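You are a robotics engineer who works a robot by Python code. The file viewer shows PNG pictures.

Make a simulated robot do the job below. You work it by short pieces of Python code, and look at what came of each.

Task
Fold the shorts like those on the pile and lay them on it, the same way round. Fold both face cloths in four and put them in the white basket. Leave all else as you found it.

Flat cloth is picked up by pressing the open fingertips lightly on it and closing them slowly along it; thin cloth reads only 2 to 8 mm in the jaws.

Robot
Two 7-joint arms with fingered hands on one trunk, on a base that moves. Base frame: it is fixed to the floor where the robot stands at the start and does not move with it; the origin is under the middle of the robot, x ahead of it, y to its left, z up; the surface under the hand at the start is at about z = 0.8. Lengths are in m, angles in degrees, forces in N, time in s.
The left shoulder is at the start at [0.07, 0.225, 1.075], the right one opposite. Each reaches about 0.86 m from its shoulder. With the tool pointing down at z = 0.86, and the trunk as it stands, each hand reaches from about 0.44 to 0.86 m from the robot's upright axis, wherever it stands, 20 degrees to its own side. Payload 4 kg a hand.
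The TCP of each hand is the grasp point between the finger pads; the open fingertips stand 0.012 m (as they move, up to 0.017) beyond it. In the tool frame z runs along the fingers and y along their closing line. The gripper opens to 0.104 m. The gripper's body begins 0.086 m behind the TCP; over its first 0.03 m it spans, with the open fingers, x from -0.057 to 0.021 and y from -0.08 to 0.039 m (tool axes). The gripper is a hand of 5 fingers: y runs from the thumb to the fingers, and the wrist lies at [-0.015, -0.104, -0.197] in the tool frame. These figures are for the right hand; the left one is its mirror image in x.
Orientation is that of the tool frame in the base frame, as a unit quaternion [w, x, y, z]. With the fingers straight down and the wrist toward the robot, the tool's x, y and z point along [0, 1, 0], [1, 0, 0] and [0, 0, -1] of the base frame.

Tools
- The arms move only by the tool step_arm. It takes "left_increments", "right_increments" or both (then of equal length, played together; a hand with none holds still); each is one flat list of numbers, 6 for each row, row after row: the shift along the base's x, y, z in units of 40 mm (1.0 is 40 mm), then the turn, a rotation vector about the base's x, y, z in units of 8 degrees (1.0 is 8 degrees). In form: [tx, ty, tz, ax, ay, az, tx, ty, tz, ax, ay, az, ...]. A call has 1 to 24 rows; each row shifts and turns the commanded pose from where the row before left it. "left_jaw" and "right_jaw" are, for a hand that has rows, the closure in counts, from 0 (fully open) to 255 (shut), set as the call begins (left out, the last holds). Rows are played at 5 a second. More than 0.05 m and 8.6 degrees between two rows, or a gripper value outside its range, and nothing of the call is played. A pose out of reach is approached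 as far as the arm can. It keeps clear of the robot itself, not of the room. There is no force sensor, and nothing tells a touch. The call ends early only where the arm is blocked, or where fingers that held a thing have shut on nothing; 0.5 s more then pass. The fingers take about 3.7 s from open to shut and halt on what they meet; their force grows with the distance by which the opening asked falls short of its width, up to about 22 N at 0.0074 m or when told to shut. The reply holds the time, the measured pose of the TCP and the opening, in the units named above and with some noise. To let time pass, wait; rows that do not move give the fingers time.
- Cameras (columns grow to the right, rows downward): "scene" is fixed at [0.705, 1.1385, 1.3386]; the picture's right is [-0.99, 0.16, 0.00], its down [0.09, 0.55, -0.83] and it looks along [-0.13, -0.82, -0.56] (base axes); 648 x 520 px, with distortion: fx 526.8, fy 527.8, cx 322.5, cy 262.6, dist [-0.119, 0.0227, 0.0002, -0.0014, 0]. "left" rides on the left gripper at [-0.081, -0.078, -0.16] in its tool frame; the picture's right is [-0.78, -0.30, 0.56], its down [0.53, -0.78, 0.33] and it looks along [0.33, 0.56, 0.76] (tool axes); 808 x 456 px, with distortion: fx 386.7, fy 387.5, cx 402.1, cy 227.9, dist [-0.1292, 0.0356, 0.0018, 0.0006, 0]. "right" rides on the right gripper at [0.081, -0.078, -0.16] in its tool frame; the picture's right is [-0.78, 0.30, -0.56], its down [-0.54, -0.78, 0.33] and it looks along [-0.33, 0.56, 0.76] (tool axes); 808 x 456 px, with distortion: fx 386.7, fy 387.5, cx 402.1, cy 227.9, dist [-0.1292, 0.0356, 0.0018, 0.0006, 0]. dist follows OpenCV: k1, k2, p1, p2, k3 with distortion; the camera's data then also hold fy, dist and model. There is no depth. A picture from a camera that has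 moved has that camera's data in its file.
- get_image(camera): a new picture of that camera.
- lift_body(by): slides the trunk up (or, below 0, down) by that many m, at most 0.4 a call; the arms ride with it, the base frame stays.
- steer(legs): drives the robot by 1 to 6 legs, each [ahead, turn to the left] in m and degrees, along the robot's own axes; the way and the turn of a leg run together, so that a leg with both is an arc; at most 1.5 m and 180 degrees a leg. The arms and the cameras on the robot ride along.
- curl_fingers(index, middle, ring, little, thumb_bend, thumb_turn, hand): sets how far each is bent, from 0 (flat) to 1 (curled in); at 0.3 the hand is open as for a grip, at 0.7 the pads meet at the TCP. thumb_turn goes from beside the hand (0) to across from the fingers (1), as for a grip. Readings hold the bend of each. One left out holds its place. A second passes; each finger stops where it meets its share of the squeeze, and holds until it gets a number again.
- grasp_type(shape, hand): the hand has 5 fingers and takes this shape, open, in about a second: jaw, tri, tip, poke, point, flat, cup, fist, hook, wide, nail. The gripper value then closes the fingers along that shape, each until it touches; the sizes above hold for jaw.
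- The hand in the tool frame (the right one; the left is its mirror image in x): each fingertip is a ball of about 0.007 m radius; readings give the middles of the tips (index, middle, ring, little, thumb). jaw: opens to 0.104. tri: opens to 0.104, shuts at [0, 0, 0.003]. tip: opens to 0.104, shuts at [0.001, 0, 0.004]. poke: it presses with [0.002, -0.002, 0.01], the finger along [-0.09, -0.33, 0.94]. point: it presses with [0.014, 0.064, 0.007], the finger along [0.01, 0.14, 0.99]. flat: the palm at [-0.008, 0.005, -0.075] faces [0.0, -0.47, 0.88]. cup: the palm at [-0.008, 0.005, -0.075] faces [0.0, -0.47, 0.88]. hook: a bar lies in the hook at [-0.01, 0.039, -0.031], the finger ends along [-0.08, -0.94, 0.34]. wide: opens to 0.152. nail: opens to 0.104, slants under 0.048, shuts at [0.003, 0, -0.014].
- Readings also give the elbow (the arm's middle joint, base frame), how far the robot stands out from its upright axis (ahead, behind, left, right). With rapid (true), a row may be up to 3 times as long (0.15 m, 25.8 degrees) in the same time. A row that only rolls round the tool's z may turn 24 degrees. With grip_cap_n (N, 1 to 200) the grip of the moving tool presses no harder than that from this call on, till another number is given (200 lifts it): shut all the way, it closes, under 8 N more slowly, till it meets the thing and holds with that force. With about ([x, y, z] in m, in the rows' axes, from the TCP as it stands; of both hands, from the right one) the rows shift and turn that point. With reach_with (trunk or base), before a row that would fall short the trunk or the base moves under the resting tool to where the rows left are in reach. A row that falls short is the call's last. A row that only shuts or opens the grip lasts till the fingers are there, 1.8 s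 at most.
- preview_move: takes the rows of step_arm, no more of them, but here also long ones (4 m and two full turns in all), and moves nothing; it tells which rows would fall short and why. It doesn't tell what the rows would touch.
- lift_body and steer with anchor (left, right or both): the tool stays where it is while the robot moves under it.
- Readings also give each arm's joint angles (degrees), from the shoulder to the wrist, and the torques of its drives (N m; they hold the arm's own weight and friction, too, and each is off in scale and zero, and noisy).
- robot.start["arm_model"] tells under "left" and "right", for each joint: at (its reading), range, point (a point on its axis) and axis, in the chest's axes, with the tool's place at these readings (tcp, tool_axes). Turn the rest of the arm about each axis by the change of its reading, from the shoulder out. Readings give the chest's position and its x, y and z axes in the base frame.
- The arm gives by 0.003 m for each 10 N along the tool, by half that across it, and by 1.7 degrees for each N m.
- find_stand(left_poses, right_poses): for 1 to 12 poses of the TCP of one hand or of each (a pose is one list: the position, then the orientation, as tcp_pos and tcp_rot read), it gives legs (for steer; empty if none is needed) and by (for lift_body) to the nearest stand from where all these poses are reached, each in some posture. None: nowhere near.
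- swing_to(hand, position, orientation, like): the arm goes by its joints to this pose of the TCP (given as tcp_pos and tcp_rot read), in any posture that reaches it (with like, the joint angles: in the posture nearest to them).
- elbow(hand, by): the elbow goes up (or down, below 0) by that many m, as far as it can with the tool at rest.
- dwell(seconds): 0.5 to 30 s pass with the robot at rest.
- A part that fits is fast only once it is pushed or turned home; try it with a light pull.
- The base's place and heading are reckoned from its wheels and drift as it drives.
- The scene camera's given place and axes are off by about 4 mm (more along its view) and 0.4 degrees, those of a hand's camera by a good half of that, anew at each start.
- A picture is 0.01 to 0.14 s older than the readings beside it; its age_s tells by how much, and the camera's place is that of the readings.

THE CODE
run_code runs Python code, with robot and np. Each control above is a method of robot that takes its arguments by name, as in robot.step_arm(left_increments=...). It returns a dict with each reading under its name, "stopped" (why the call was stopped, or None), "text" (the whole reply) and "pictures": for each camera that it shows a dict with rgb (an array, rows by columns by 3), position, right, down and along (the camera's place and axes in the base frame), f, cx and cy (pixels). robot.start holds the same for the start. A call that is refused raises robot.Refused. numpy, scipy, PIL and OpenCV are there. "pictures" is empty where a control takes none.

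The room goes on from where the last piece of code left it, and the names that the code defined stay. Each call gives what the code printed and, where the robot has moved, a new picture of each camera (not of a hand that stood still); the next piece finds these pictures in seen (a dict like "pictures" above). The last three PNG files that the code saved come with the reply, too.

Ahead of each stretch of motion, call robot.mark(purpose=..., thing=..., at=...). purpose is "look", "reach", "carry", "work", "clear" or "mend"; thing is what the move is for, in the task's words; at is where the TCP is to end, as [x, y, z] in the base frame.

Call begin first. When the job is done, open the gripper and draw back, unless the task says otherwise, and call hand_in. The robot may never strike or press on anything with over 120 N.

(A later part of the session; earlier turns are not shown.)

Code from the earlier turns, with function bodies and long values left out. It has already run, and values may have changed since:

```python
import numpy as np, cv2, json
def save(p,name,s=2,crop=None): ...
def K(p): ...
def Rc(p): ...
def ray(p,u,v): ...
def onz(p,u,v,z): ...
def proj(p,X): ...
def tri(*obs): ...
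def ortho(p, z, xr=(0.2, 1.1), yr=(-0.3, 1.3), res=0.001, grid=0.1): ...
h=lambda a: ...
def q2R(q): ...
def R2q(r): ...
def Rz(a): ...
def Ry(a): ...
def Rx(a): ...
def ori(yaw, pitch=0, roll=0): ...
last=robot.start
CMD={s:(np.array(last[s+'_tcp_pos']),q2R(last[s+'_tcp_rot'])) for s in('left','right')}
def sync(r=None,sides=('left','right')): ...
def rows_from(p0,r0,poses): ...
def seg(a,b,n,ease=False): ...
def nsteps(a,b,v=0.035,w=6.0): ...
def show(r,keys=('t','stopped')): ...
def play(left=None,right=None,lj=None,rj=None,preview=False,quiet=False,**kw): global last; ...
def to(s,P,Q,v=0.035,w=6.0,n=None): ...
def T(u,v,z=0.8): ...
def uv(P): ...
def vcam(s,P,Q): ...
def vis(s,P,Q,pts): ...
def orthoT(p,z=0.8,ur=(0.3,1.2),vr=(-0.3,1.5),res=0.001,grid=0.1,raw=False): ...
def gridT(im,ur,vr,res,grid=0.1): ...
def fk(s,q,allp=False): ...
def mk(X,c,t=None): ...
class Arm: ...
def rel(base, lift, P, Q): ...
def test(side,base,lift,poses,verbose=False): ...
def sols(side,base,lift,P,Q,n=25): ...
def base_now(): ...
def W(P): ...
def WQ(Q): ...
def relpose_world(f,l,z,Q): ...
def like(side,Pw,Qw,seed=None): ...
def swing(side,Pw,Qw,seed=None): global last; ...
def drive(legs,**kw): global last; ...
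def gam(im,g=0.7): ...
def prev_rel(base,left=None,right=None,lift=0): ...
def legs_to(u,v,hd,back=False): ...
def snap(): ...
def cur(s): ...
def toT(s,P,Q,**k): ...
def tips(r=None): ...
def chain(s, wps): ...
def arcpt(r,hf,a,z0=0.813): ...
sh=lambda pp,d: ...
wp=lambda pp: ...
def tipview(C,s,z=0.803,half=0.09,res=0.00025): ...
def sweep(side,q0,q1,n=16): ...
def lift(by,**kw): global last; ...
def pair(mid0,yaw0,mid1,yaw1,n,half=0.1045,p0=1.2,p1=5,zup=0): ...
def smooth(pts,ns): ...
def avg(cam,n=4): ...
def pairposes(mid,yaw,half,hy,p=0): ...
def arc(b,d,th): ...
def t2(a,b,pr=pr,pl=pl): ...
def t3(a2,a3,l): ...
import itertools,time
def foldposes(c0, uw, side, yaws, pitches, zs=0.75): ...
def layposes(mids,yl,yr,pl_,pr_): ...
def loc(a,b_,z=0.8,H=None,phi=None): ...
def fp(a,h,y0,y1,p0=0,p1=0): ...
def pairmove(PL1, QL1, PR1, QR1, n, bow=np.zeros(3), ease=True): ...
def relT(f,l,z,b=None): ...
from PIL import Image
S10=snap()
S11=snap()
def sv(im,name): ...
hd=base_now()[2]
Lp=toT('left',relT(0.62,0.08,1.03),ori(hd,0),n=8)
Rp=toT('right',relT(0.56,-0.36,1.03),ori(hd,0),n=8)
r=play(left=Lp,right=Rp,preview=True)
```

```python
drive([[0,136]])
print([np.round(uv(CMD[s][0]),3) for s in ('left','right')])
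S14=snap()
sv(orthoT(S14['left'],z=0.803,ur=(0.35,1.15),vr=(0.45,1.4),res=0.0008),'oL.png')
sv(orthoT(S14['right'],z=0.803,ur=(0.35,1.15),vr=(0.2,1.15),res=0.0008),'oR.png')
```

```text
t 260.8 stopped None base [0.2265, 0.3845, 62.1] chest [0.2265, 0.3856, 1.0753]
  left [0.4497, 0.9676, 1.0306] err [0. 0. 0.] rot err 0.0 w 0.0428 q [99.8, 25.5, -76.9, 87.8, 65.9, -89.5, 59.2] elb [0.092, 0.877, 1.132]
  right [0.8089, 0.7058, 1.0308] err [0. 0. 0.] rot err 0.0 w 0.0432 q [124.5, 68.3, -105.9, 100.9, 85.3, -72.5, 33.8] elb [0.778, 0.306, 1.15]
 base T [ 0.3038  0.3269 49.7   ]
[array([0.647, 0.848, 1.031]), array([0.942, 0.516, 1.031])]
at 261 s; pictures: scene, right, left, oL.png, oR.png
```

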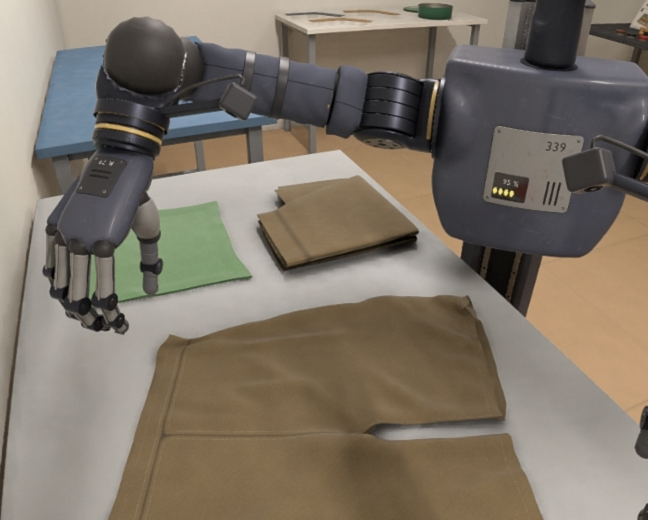

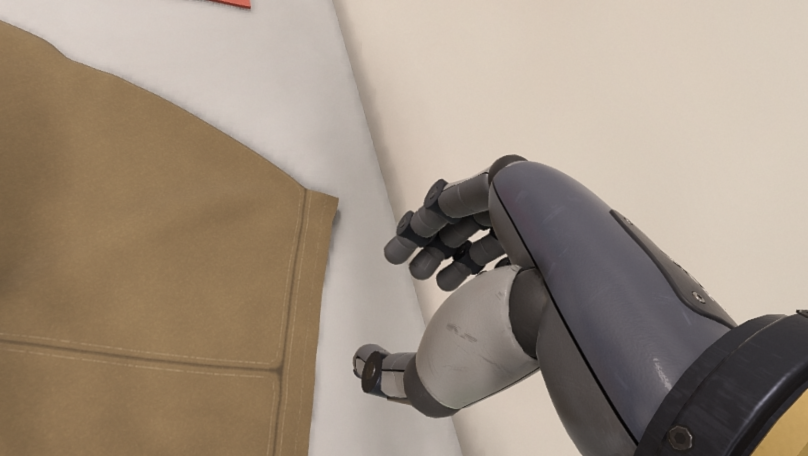

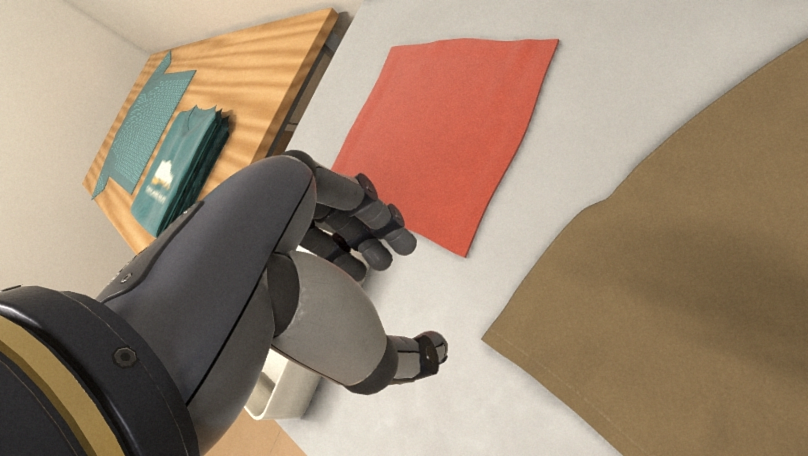

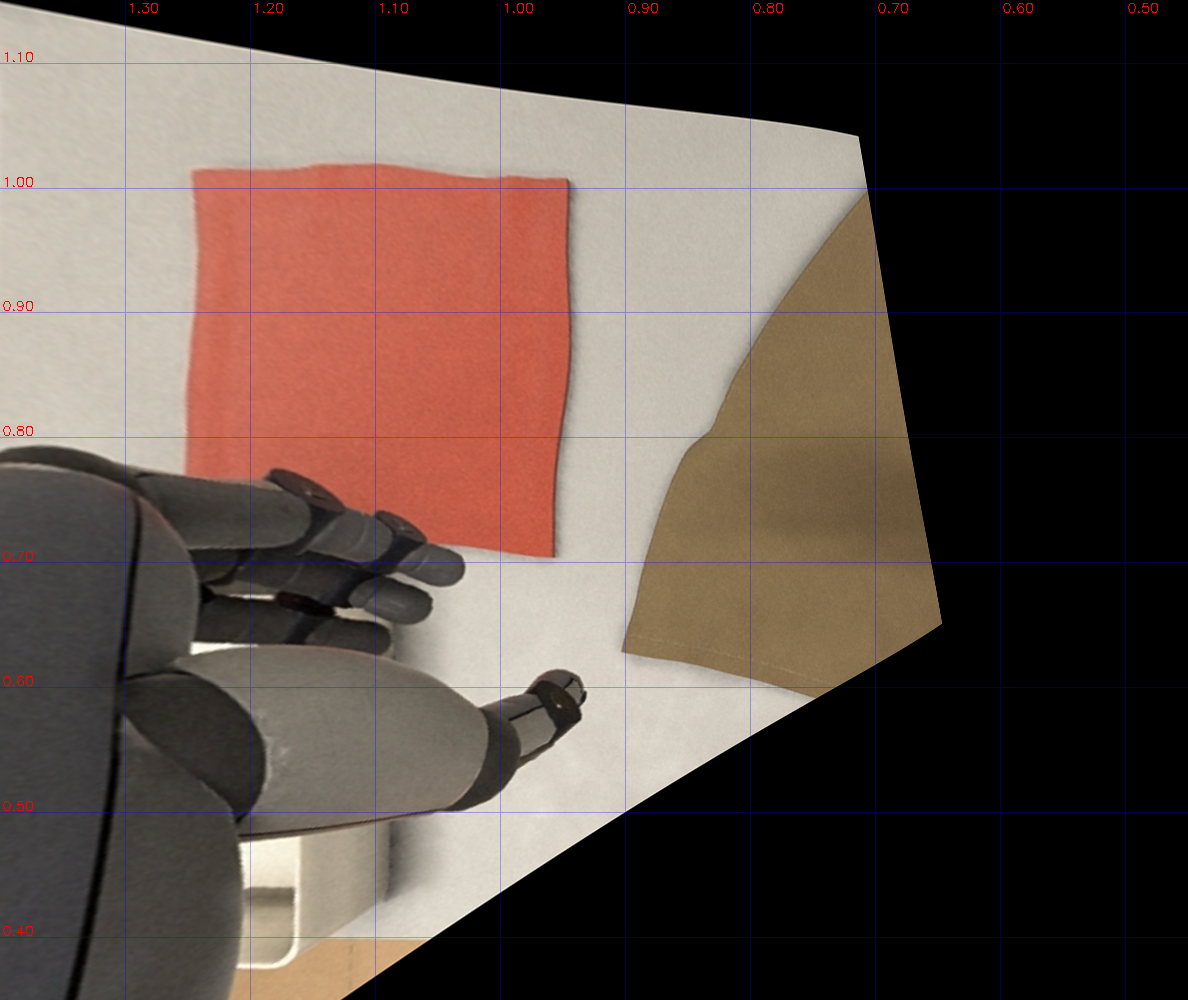

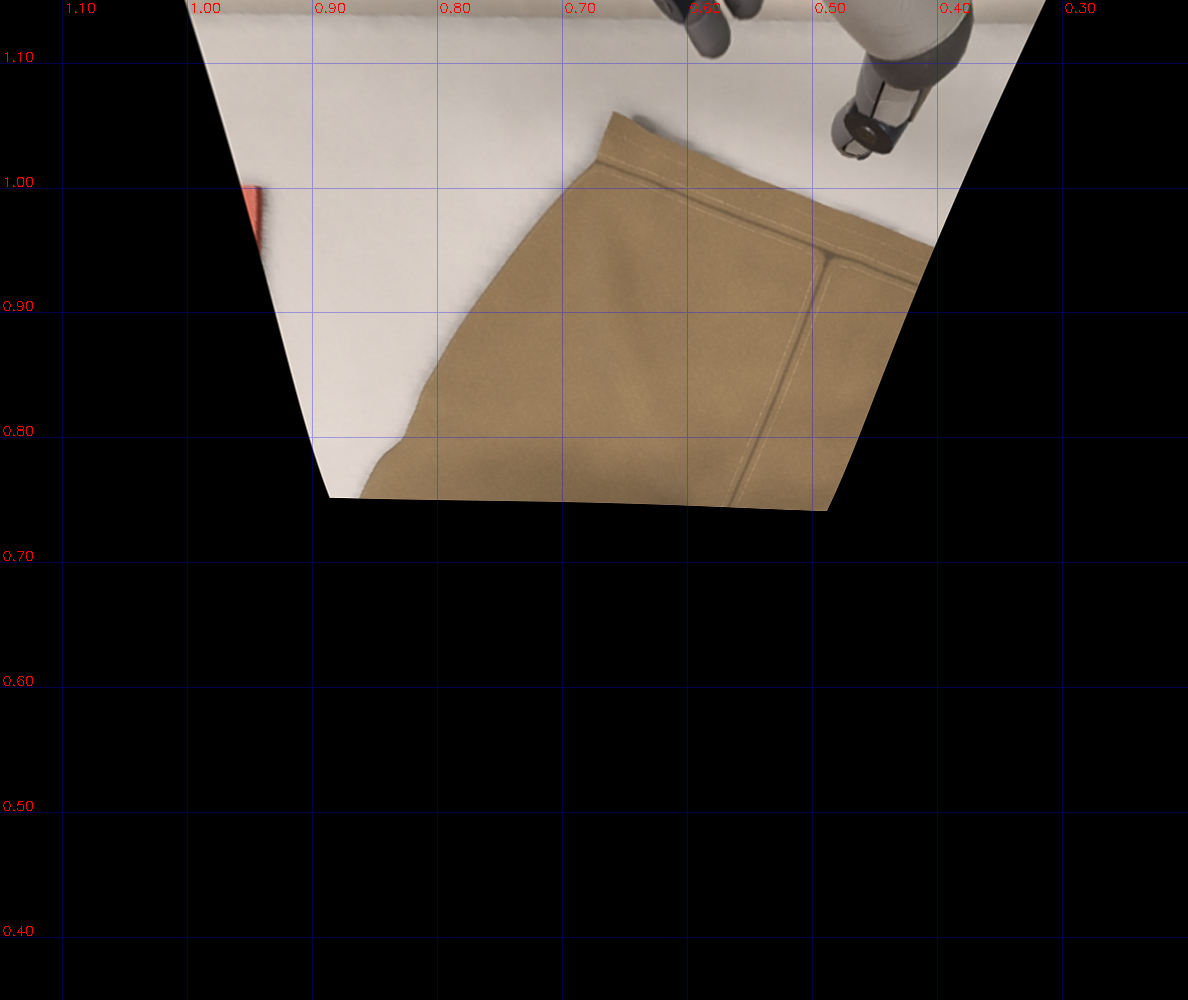

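```python
H0=np.array([0.545,0.639]);PHI=-20.8
def ab(P):
    p=Rz(-PHI).apply([P[0]-H0[0],P[1]-H0[1],0]);return np.round(p[:2],4)
PL=np.array([0.655,0.869]);PR=np.array([1.015,0.646]);print(ab(PL),ab(PR))
Lf=fp(ab(PL)[0],ab(PL)[1]-0.01,64,76);Rf=fp(ab(PR)[0],ab(PR)[1]-0.01,62,78)
b0=np.array(base_now())
print('first',test('left',b0,0,Lf[:3]),test('right',b0,0,Rf[:3]))
for d,th in [(-0.2,0),(-0.26,0),(-0.2,15),(-0.26,15),(-0.26,25),(-0.32,25),(-0.22,25),(-0.3,35)]:
    b=arc(b0,d,th)
    print(d,th,b.round(3),'leg %.3f'%np.hypot(b[0]-0.435,b[1]+0.225),test('left',b,0,Lf[2:]),test('right',b,0,Rf[2:]))
Lp=toT('left',(*PL,0.845),ori(64,0),n=9);Rp=toT('right',(*PR,0.845),ori(62,0),n=9)
r=play(left=Lp,right=Rp,preview=True)
```

```text
[0.0212 0.2541] [0.4369 0.1734]
first 23.8 44.3
-0.2 0 [ 0.174  0.174 49.7  ] leg 0.477 12.3 32.8
-0.26 0 [ 0.136  0.129 49.7  ] leg 0.463 16.6 -1393.8
-0.2 15 [ 0.196  0.159 64.7  ] leg 0.453 4.7 45.3
-0.26 15 [ 0.163  0.109 64.7  ] leg 0.430 7.7 34.0
-0.26 25 [ 0.183  0.099 74.7  ] leg 0.410 -77.4 44.6
-0.32 25 [1.56e-01 4.60e-02 7.47e+01] leg 0.389 -1071.3 18.9
-0.22 25 [ 0.202  0.134 74.7  ] leg 0.428 1.2 38.1
-0.3 35 [1.89e-01 5.50e-02 8.47e+01] leg 0.372 -1085.8 35.4
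every row is in reach
left fingertips at the last pose, as now bent (base frame): [[0.465, 1.017, 0.84], [0.449, 1.021, 0.84], [0.433, 1.024, 0.844], [0.418, 1.03, 0.856], [0.445, 0.961, 0.841]]
right fingertips at the last pose, as now bent (base frame): [[0.854, 0.878, 0.841], [0.871, 0.874, 0.841], [0.886, 0.87, 0.844], [0.901, 0.868, 0.858], [0.844, 0.82, 0.842]]
at 261 s; pictures: scene
```

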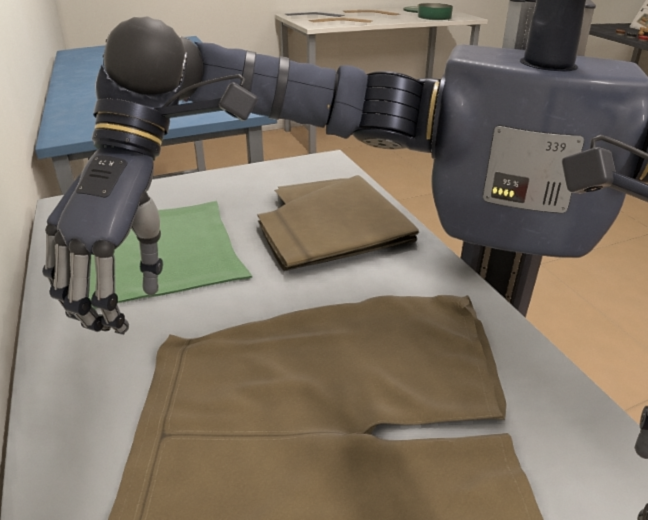

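```python
test('left',arc(b0,-0.2,0),0,Lf[2:],verbose=True);test('right',arc(b0,-0.2,0),0,Rf[2:],verbose=True)
for yl in (76,62):
  Lf=fp(ab(PL)[0],ab(PL)[1]-0.025,64,yl);Rf=fp(ab(PR)[0],ab(PR)[1]-0.025,62,76)
  res=[]
  for u,v,hd in itertools.product([0.14,0.18,0.22,0.26],[0.06,0.1,0.14,0.18],[35,42,50,58]):
    res.append((float(test('left',(u,v,hd),0.0,Lf[2:])),float(test('right',(u,v,hd),0.0,Rf[2:])),(u,v,hd)))
  res.sort(key=lambda x:-min(x[:2]));print(yl,res[:10])
  print([(d,th,float(test('left',arc(b0,d,th),0,Lf[2:])),float(test('right',arc(b0,d,th),0,Rf[2:]))) for d,th in [(-0.2,0),(-0.22,0),(-0.22,5),(-0.2,-5)]])
```

```text
left [0.56 0.63 1.03] [115.   9. -98.  79.  78. -90.  88.] err 0.000 mg 25 elbow z 1.21
   left [0.52 0.52 0.94] [ 117.    4. -105.  102.   81.  -90.  118.] err 0.000 mg 25 elbow z 1.22
   left [0.48 0.4  0.82] [ 103.  -11. -109.  110.   75.  -97.  147.] err 0.000 mg 12 elbow z 1.14
   right [0.95 0.48 0.96] [ 91.  36. -66.  35.  85. -70. -25.] err 0.000 mg 33 elbow z 1.09
   right [0.92 0.41 0.9 ] [ 76.  55. -60.  64.  87. -68. -20.] err 0.000 mg 47 elbow z 1.04
   right [0.9  0.33 0.82] [ 56.  68. -52.  79.  92. -59. -26.] err 0.000 mg 56 elbow z 1.01
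76 [(21.0, 36.0, (0.22, 0.06, 58)), (20.1, 47.8, (0.22, 0.1, 58)), (20.0, 48.2, (0.26, 0.06, 58)), (19.3, 46.6, (0.26, 0.1, 58)), (19.1, 25.3, (0.18, 0.14, 50)), (18.9, 34.0, (0.22, 0.1, 50)), (18.7, 47.5, (0.22, 0.14, 50)), (18.6, 42.6, (0.26, 0.14, 58)), (18.5, 29.2, (0.18, 0.1, 58)), (17.8, 29.6, (0.22, 0.14, 42))]
[(-0.2, 0, 14.2, 34.9), (-0.22, 0, 15.8, 16.0), (-0.22, 5, 12.9, 35.3), (-0.2, -5, 17.0, 14.2)]
62 [(24.3, 36.0, (0.22, 0.06, 58)), (23.7, 29.2, (0.18, 0.1, 58)), (22.8, 47.8, (0.22, 0.1, 58)), (21.3, 47.5, (0.22, 0.14, 58)), (21.0, 25.3, (0.18, 0.14, 50)), (19.8, 34.0, (0.22, 0.1, 50)), (19.4, 47.5, (0.22, 0.14, 50)), (19.4, 48.2, (0.26, 0.06, 58)), (19.1, 47.3, (0.22, 0.18, 50)), (18.1, 40.4, (0.18, 0.18, 50))]
[(-0.2, 0, 19.0, 34.9), (-0.22, 0, 20.6, 16.0), (-0.22, 5, 17.8, 35.3), (-0.2, -5, 19.7, 14.2)]
at 261 s; pictures: none, as the robot has not moved
```

```python
robot.mark(purpose='reach',thing='shorts (left hem corner and left waist corner)',at=[float(x) for x in T(*PR,0.812)])
Lp=toT('left',(*PL,0.835),ori(64,0),n=9);Rp=toT('right',(*PR,0.835),ori(62,0),n=9)
play(left=Lp,right=Rp,lj=163,rj=163)
S15=snap()
print(last['left_fingertips'],last['right_fingertips'])
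a=tipview(S15,'left');b_=tipview(S15,'right')
print(type(a))
try: sv(np.hstack([a,b_]),'tv.png')
except Exception as e: print(e)
```

```text
t 263.6 stopped None base [0.2265, 0.3845, 62.0] chest [0.2267, 0.3853, 1.0757]
  left [0.453, 0.9897, 0.8348] err [-0.0001  0.0003 -0.0002] rot err 0.4 w 0.0384 q [82.4, 23.9, -86.9, 87.3, 46.5, -82.3, 80.0] elb [0.103, 0.878, 1.036]
  right [0.8526, 0.8487, 0.8349] err [-0.     -0.0002 -0.0001] rot err 0.3 w 0.0371 q [94.3, 47.0, -106.4, 67.2, 92.0, -42.1, 9.9] elb [0.772, 0.445, 1.088]
[[-0.0067, 0.0251, 0.0038], [0.0109, 0.0257, 0.0038], [0.0269, 0.0259, -0.0004], [0.043, 0.0274, -0.0118], [-0.0006, -0.0268, 0.0033]] [[0.0058, 0.027, 0.0044], [-0.0109, 0.0256, 0.004], [-0.0281, 0.0262, 0.0011], [-0.0421, 0.0277, -0.013], [-0.0009, -0.0276, 0.0028]]
<class 'numpy.ndarray'>
at 264 s; pictures: scene, right, left, tv.png
```

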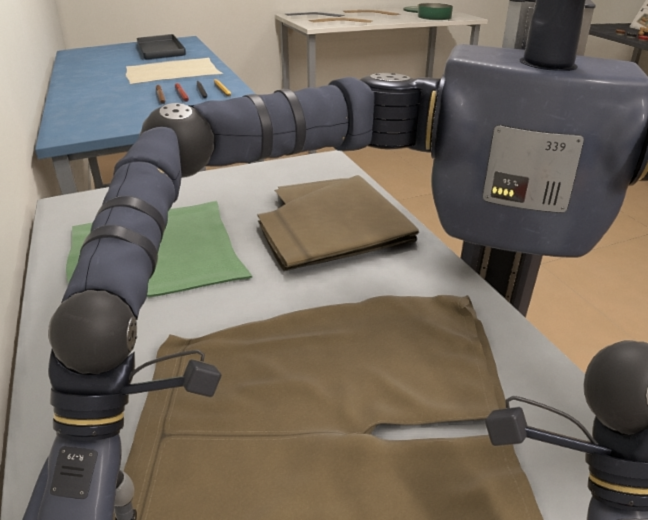

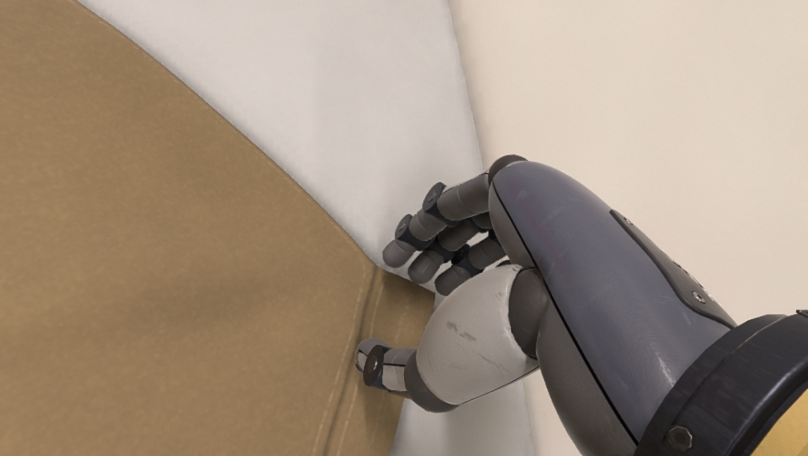

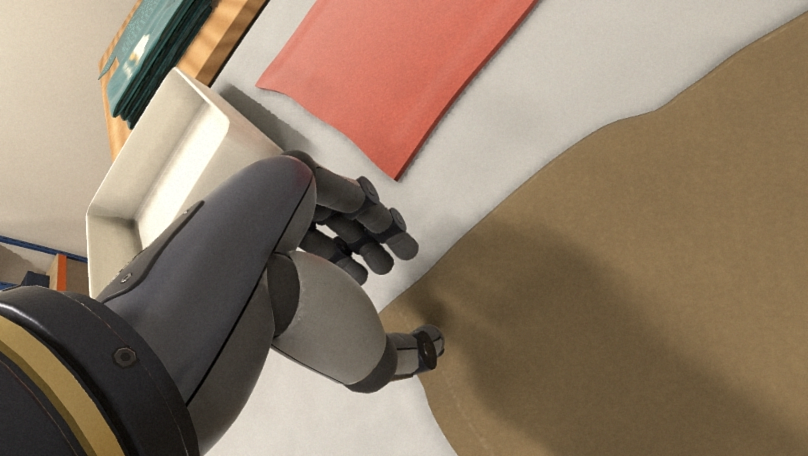

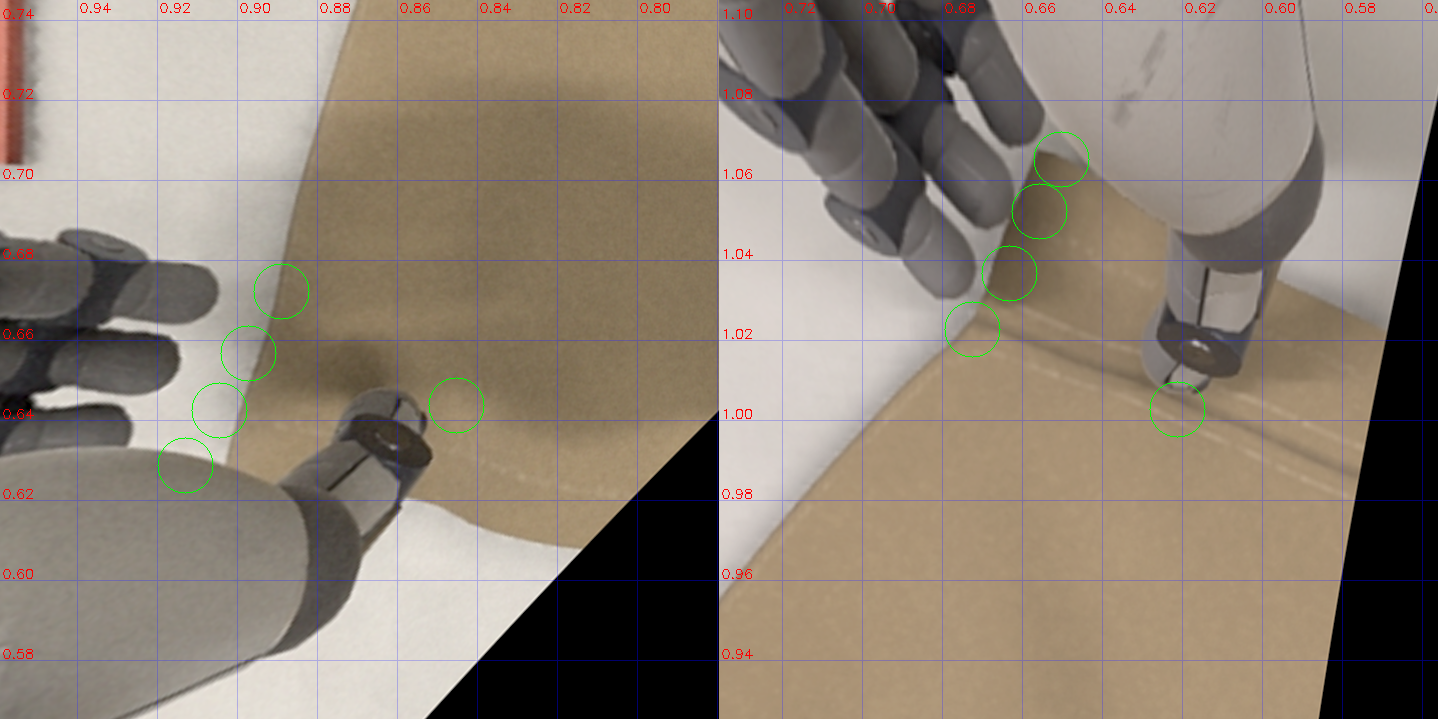

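```python
def ydir(y): return np.array([np.cos(np.radians(y)),np.sin(np.radians(y)),0])
PL=np.array([0.662,0.860,0.8105]);PR=np.array([1.016,0.641,0.811])
QL,QR=ori(69,0),ori(63,0)
play(left=chain('left',[(PL+[0,0,0.008],QL,2),(PL,QL,2)]),right=chain('right',[(PR+[0,0,0.008],QR,2),(PR,QR,2)]))
```

```text
t 264.8 stopped None base [0.2265, 0.3845, 62.0] chest [0.226, 0.3844, 1.0803]
  left [0.4613, 0.982, 0.8119] err [-0.0006 -0.0001  0.0014] rot err 0.3 w 0.0388 q [80.8, 20.6, -89.4, 84.7, 44.4, -83.4, 87.0] elb [0.121, 0.874, 1.03]
  right [0.8542, 0.8439, 0.8142] err [-0.0005 -0.0003  0.0032] rot err 0.5 w 0.0374 q [91.2, 47.1, -106.0, 66.4, 92.1, -39.6, 7.9] elb [0.772, 0.445, 1.08]
at 265 s; pictures: scene, right, left
```

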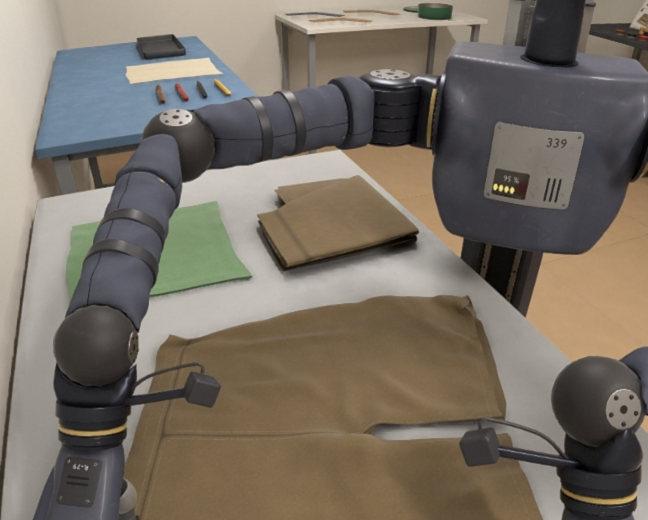

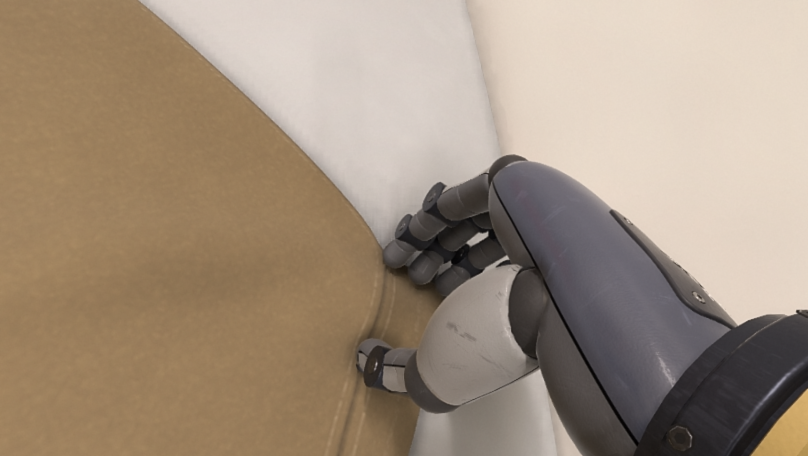

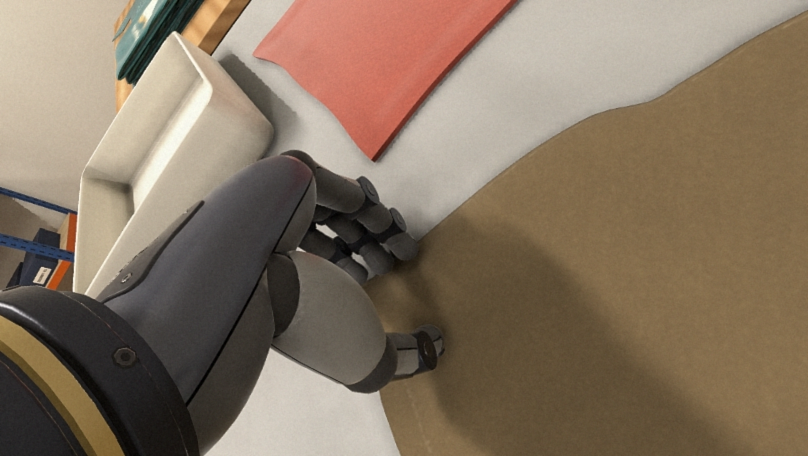

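```python
PL2=PL-0.016*ydir(69);PR2=PR-0.016*ydir(63)+[0,0,0.0005]
play(left=chain('left',[(PL2,QL,7),(PL2,QL,3)]),right=chain('right',[(PR2,QR,7),(PR2,QR,3)]),lj=255,rj=255)
print(last['left_fingertips'],last['right_fingertips'])
S16=snap()
save(S16['right'],'r16.png',s=3,crop=(250,150,550,420));save(S16['left'],'l16.png',s=3,crop=(270,150,570,420))
```

```text
t 267.2 stopped None base [0.2265, 0.3845, 62.0] chest [0.226, 0.3844, 1.0801]
  left [0.4596, 0.9663, 0.8131] err [0.0001 0.     0.0026] rot err 0.4 w 0.0 q [80.5, 21.0, -89.3, 88.1, 43.9, -85.6, 89.0] elb [0.119, 0.874, 1.028]
  right [0.8502, 0.8295, 0.8156] err [-0.0004  0.0008  0.0041] rot err 0.5 w 0.0 q [92.0, 50.2, -106.4, 71.2, 89.7, -39.3, 10.6] elb [0.777, 0.427, 1.082]
[[-0.0069, 0.0045, 0.0048], [0.0098, 0.0007, 0.0039], [0.0269, -0.0007, 0.0004], [0.0428, 0.0015, -0.0111], [-0.001, -0.0099, 0.0036]] [[0.0036, 0.0058, 0.0045], [-0.0125, 0.0066, 0.0045], [-0.0277, -0.0007, 0.0009], [-0.0431, 0.0019, -0.0131], [-0.0009, -0.0118, 0.0039]]
at 267 s; pictures: scene, right, left, r16.png, l16.png
```

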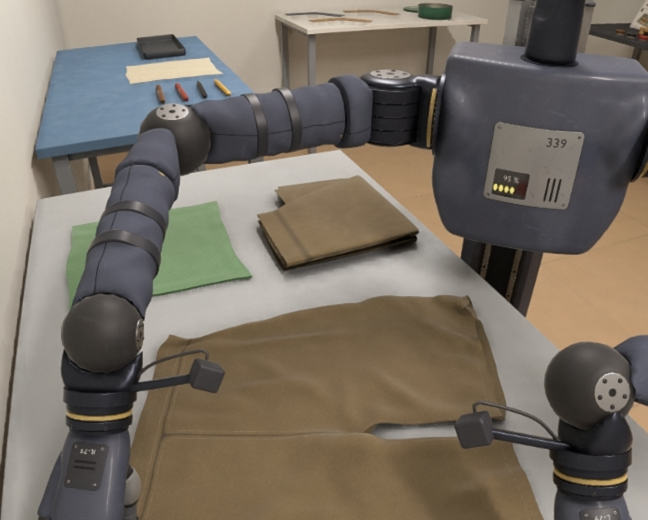

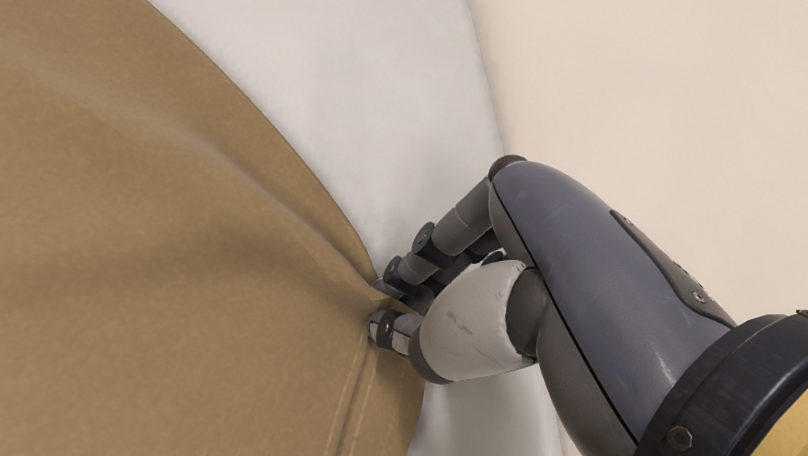

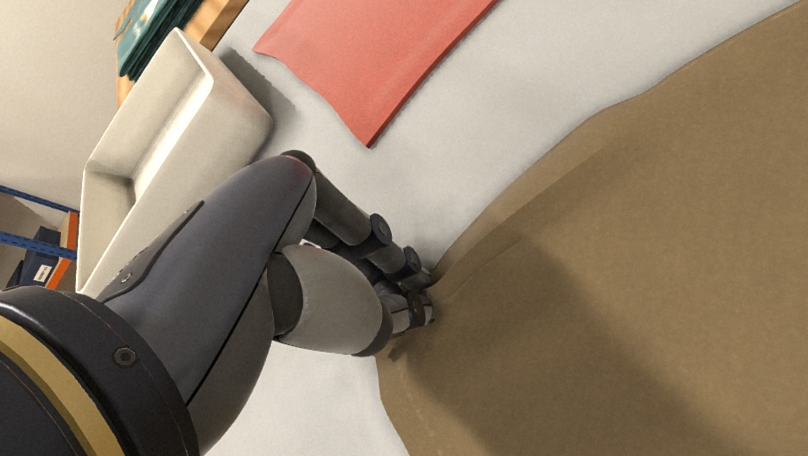

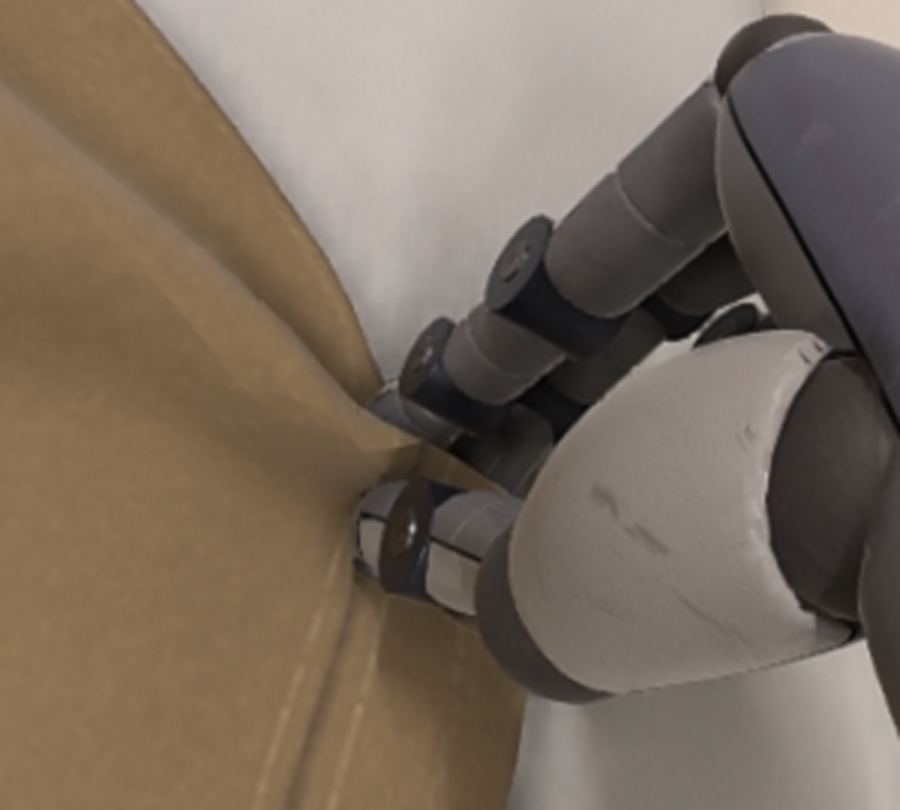

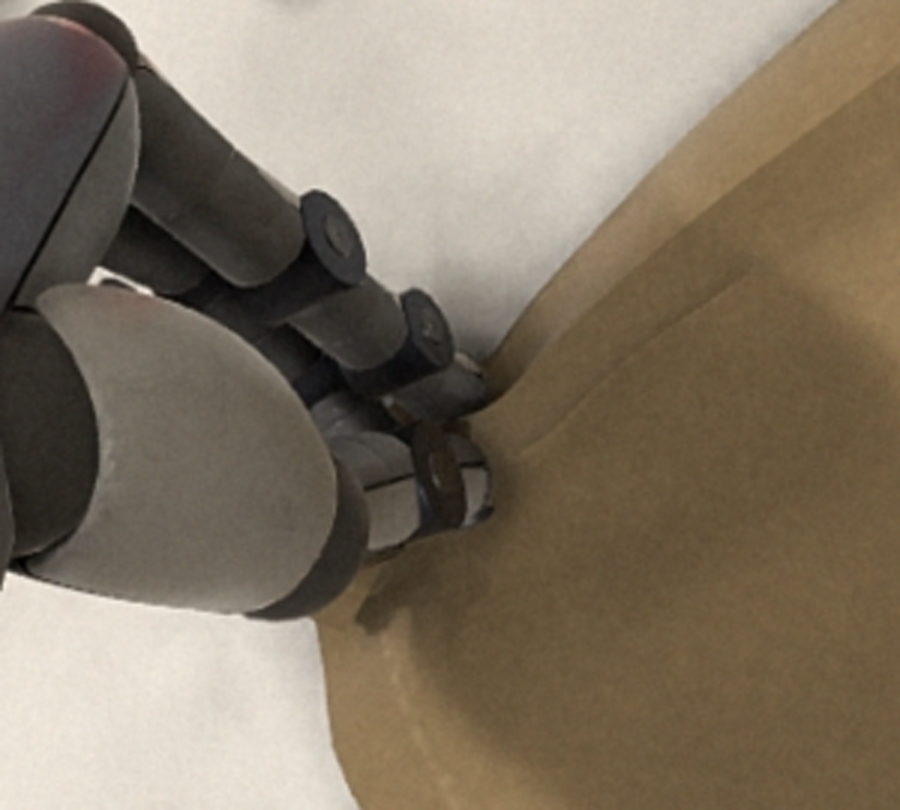

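```python
robot.mark(purpose='work',thing='shorts (fold left leg onto right leg)',at=[float(x) for x in T(*loc(0.437,-0.15,0.825))])
aL,bL=ab(PL2);aR,bR=ab(PR2);print(aL,bL,aR,bR)
play(left=chain('left',[(loc(aL,bL-0.004,0.825),QL,2),(loc(aL,bL-0.025,0.862),ori(68,0),3)]),right=chain('right',[(loc(aR,bR-0.003,0.825),QR,2),(loc(aR,bR-0.017,0.848),ori(63,0),3)]))
print(last['left_fingertips'],last['right_fingertips'])
S17=snap()
save(S17['right'],'r17.png',s=1.5);save(S17['left'],'l17.png',s=1.5)
```

```text
0.0308 0.2321 0.4379 0.1532
t 268.8 stopped None base [0.2265, 0.3845, 62.0] chest [0.2267, 0.3857, 1.0804]
  left [0.4555, 0.942, 0.8608] err [-0.0003  0.0005 -0.0012] rot err 0.2 w 0.0 q [84.4, 22.0, -86.6, 94.5, 48.0, -91.8, 89.5] elb [0.115, 0.878, 1.051]
  right [0.8476, 0.8119, 0.8482] err [-0.0006  0.      0.0002] rot err 0.4 w 0.0 q [96.1, 54.2, -106.1, 77.0, 88.6, -43.3, 12.4] elb [0.782, 0.404, 1.097]
[[-0.0069, 0.0045, 0.0048], [0.0098, 0.0007, 0.0039], [0.0269, -0.0007, 0.0004], [0.0428, 0.0015, -0.0111], [-0.0007, -0.0091, 0.0036]] [[0.0036, 0.0058, 0.0045], [-0.0106, 0.0056, 0.0046], [-0.0279, 0.0001, 0.0], [-0.0431, 0.0019, -0.0131], [-0.0009, -0.0118, 0.0039]]
at 269 s; pictures: scene, right, left, r17.png, l17.png
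```

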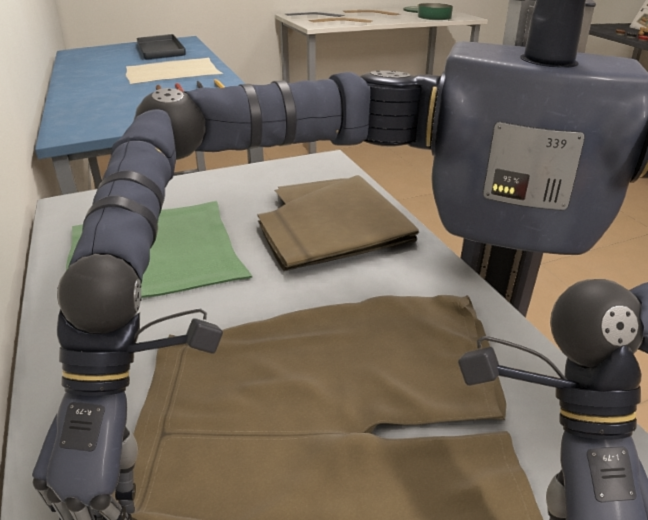

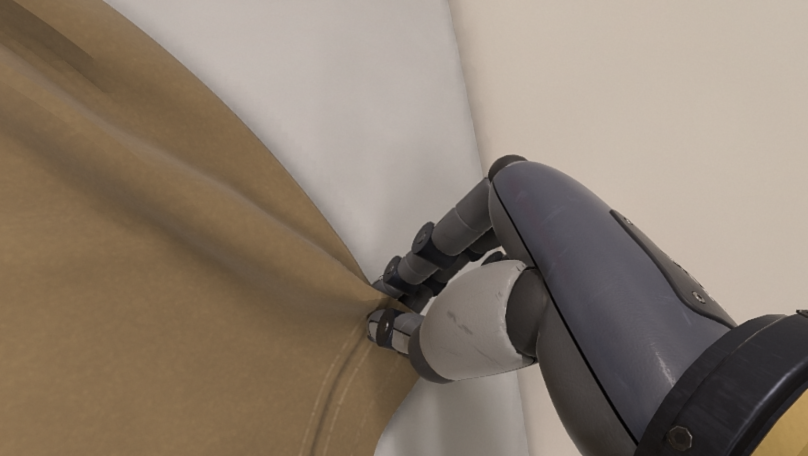

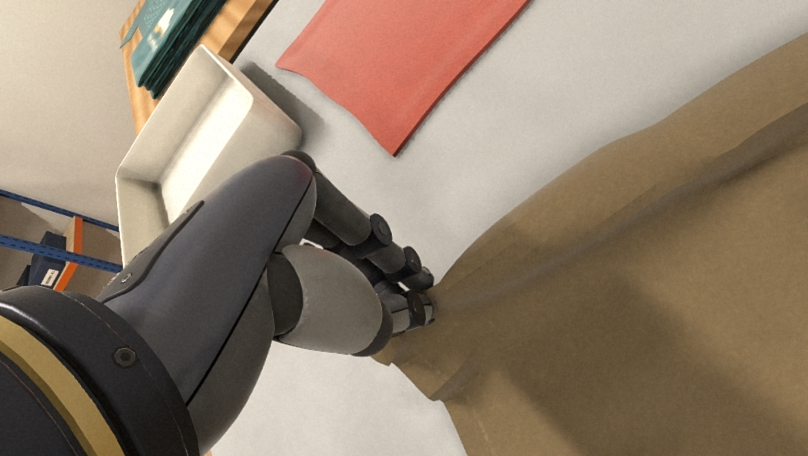

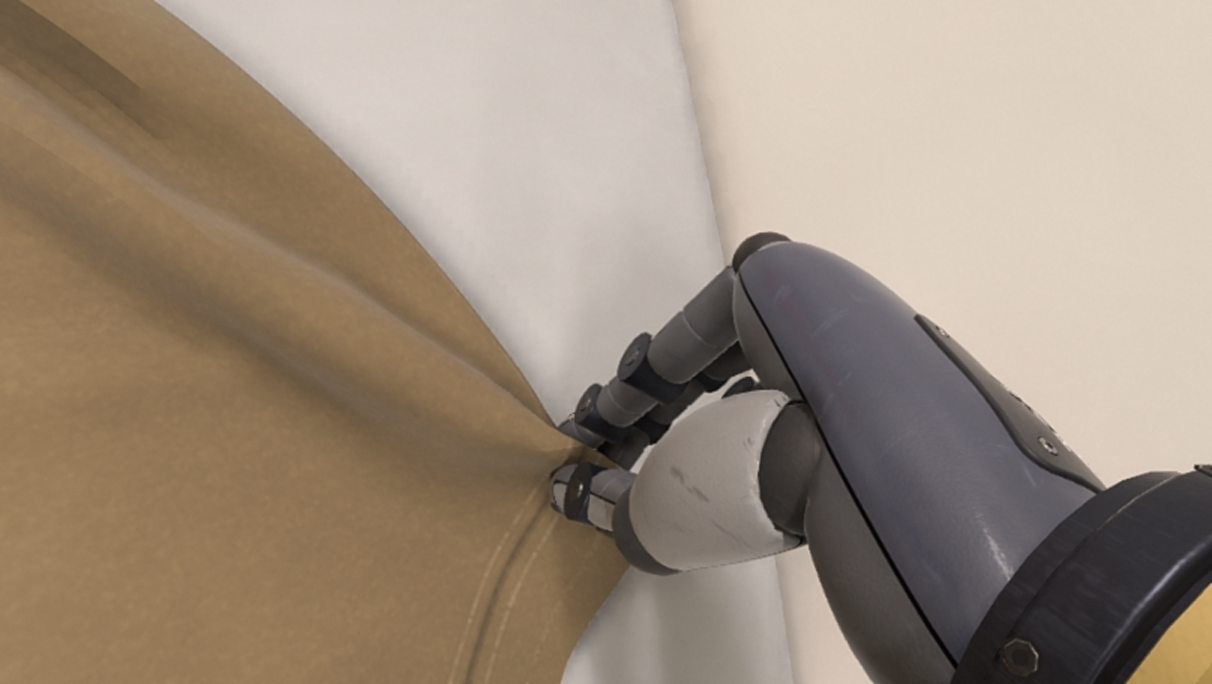

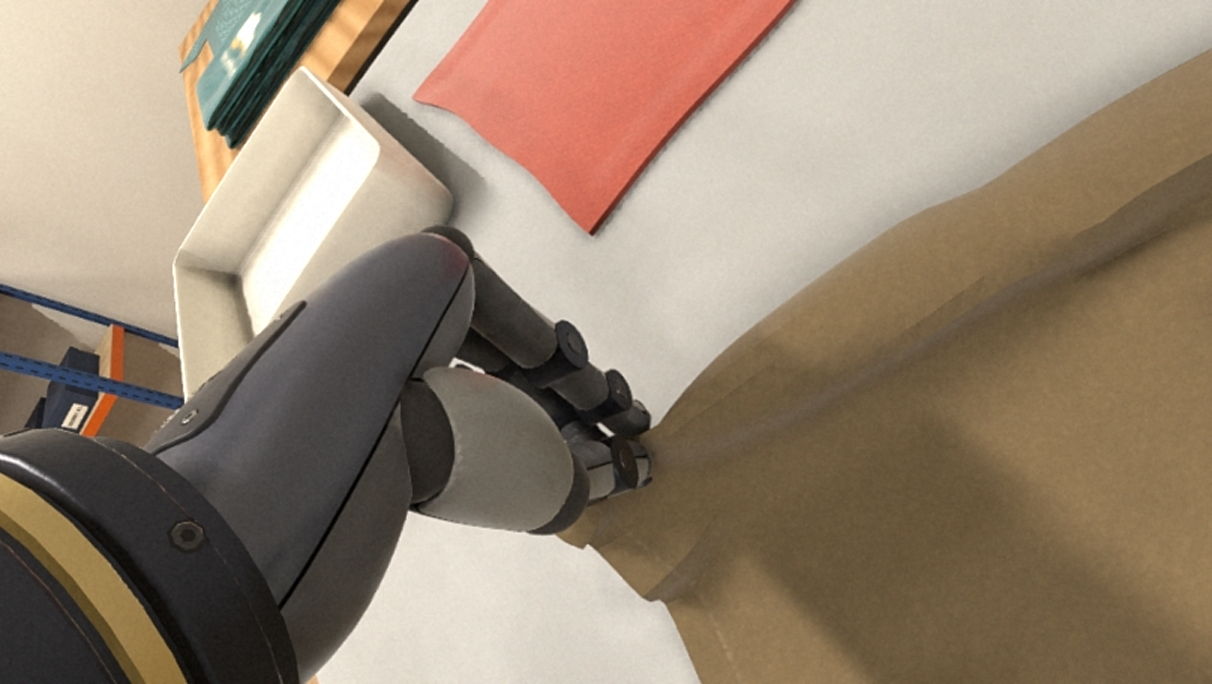

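```python
F0=0.011
def arcpath(a,rho,th0,th1,n,y0,y1,f=F0,z0=0.812,k=0.17,top=0.92,p0=0,p1=0,a1=None):
    out=[]
    for i in range(1,n+1):
        t=i/n;th=np.radians(th0+(th1-th0)*t)
        r_=rho*(1-k*abs(np.sin(2*th)))
        aa=a if a1 is None else a+(a1-a)*t
        out.append((W(loc(aa,f+r_*np.cos(th),z0+top*r_*np.sin(th))),WQ(ori(y0+(y1-y0)*t,p0+(p1-p0)*t))))
    return out
Lp=arcpath(aL,0.235,17,90,12,68,68);Rp=arcpath(aR,0.148,17,90,12,63,69)
print([np.round(ab(uv(p[0])),3).tolist()+[round(p[0][2],3)] for p in Lp][::2])
r=play(left=Lp,right=Rp,preview=True)
if 'every row is in reach' in r['text']:
    play(left=Lp,right=Rp)
    S18=snap()
    save(S18['scene'],'s18.png',s=1.5)
```

```text
[[0.031, 0.201, np.float64(0.886)], [0.031, 0.172, np.float64(0.917)], [0.031, 0.143, np.float64(0.944)], [0.031, 0.112, np.float64(0.971)], [0.031, 0.077, np.float64(0.997)], [0.031, 0.035, np.float64(1.019)]]
every row is in reach
left fingertips at the last pose, as now bent (base frame): [[0.435, 0.75, 1.023], [0.417, 0.75, 1.024], [0.4, 0.751, 1.028], [0.385, 0.757, 1.04], [0.427, 0.739, 1.024]]
right fingertips at the last pose, as now bent (base frame): [[0.826, 0.695, 0.943], [0.841, 0.693, 0.943], [0.857, 0.685, 0.948], [0.872, 0.684, 0.961], [0.829, 0.677, 0.944]]
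t 272.2 stopped None base [0.2265, 0.3845, 62.0] chest [0.2269, 0.3856, 1.0806]
  left [0.4275, 0.7474, 1.0275] err [ 0.0004 -0.0001 -0.0007] rot err 0.1 w 0.0 q [122.7, 13.2, -91.5, 115.3, 89.0, -100.0, 117.4] elb [0.1401, 0.821, 1.256]
  right [0.8297, 0.6884, 0.948] err [-0.0002  0.0004 -0.0002] rot err 0.4 w 0.0 q [110.2, 75.9, -102.8, 99.0, 93.4, -58.9, 4.4] elb [0.781, 0.277, 1.111]
at 273 s; pictures: scene, right, left, s18.png
```

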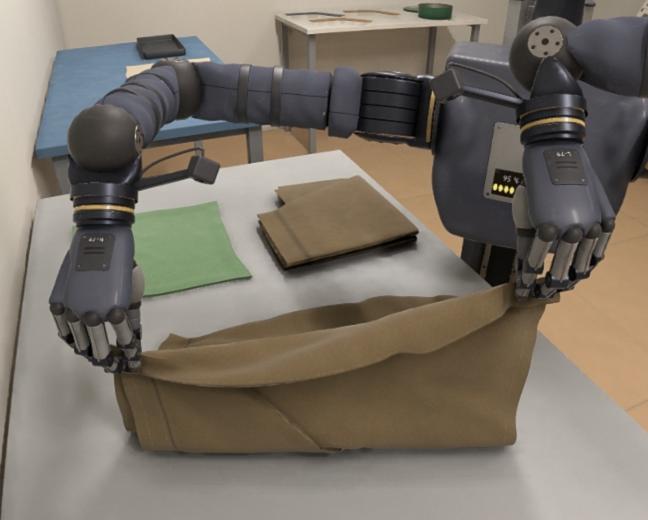

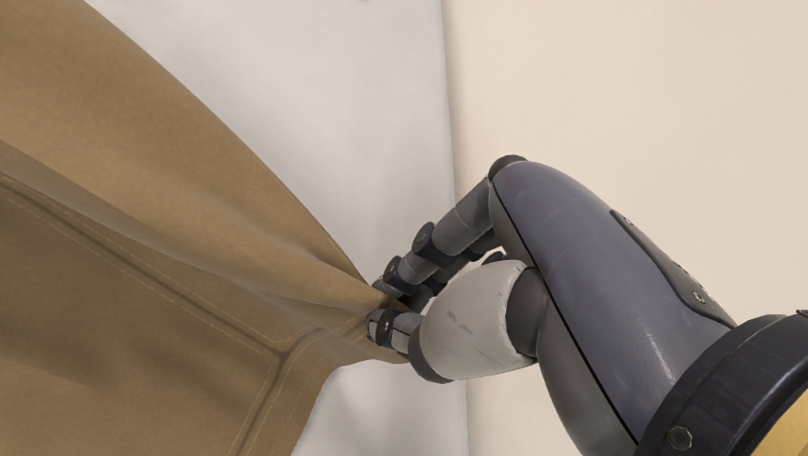

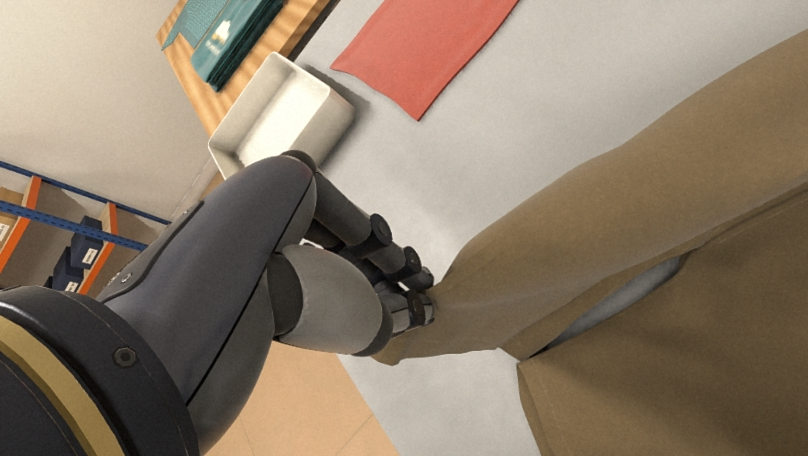

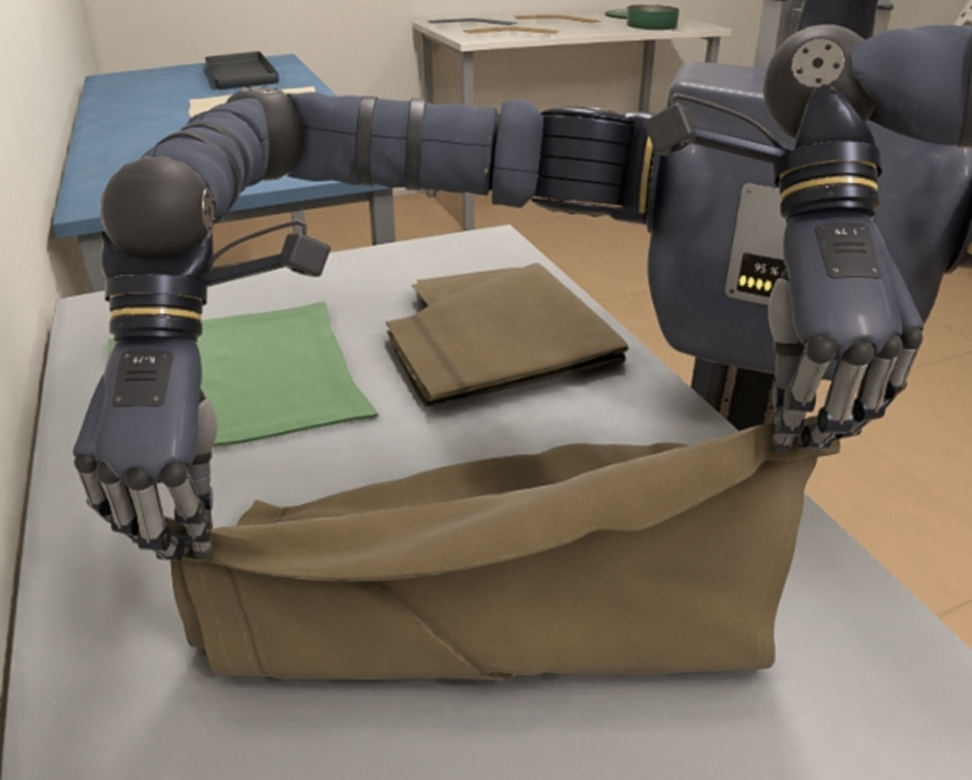

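```python
A18=avg('scene',4)
save(A18,'s18c.png',s=4,crop=(100,330,380,470))
sv(orthoT(S18['left'],z=0.803,ur=(0.35,0.95),vr=(0.4,1.1),res=0.0007),'oL.png')
sv(orthoT(S18['right'],z=0.803,ur=(0.7,1.15),vr=(0.3,0.8),res=0.0006),'oR.png')
```

```text
at 274 s; pictures: s18c.png, oL.png, oR.png
```

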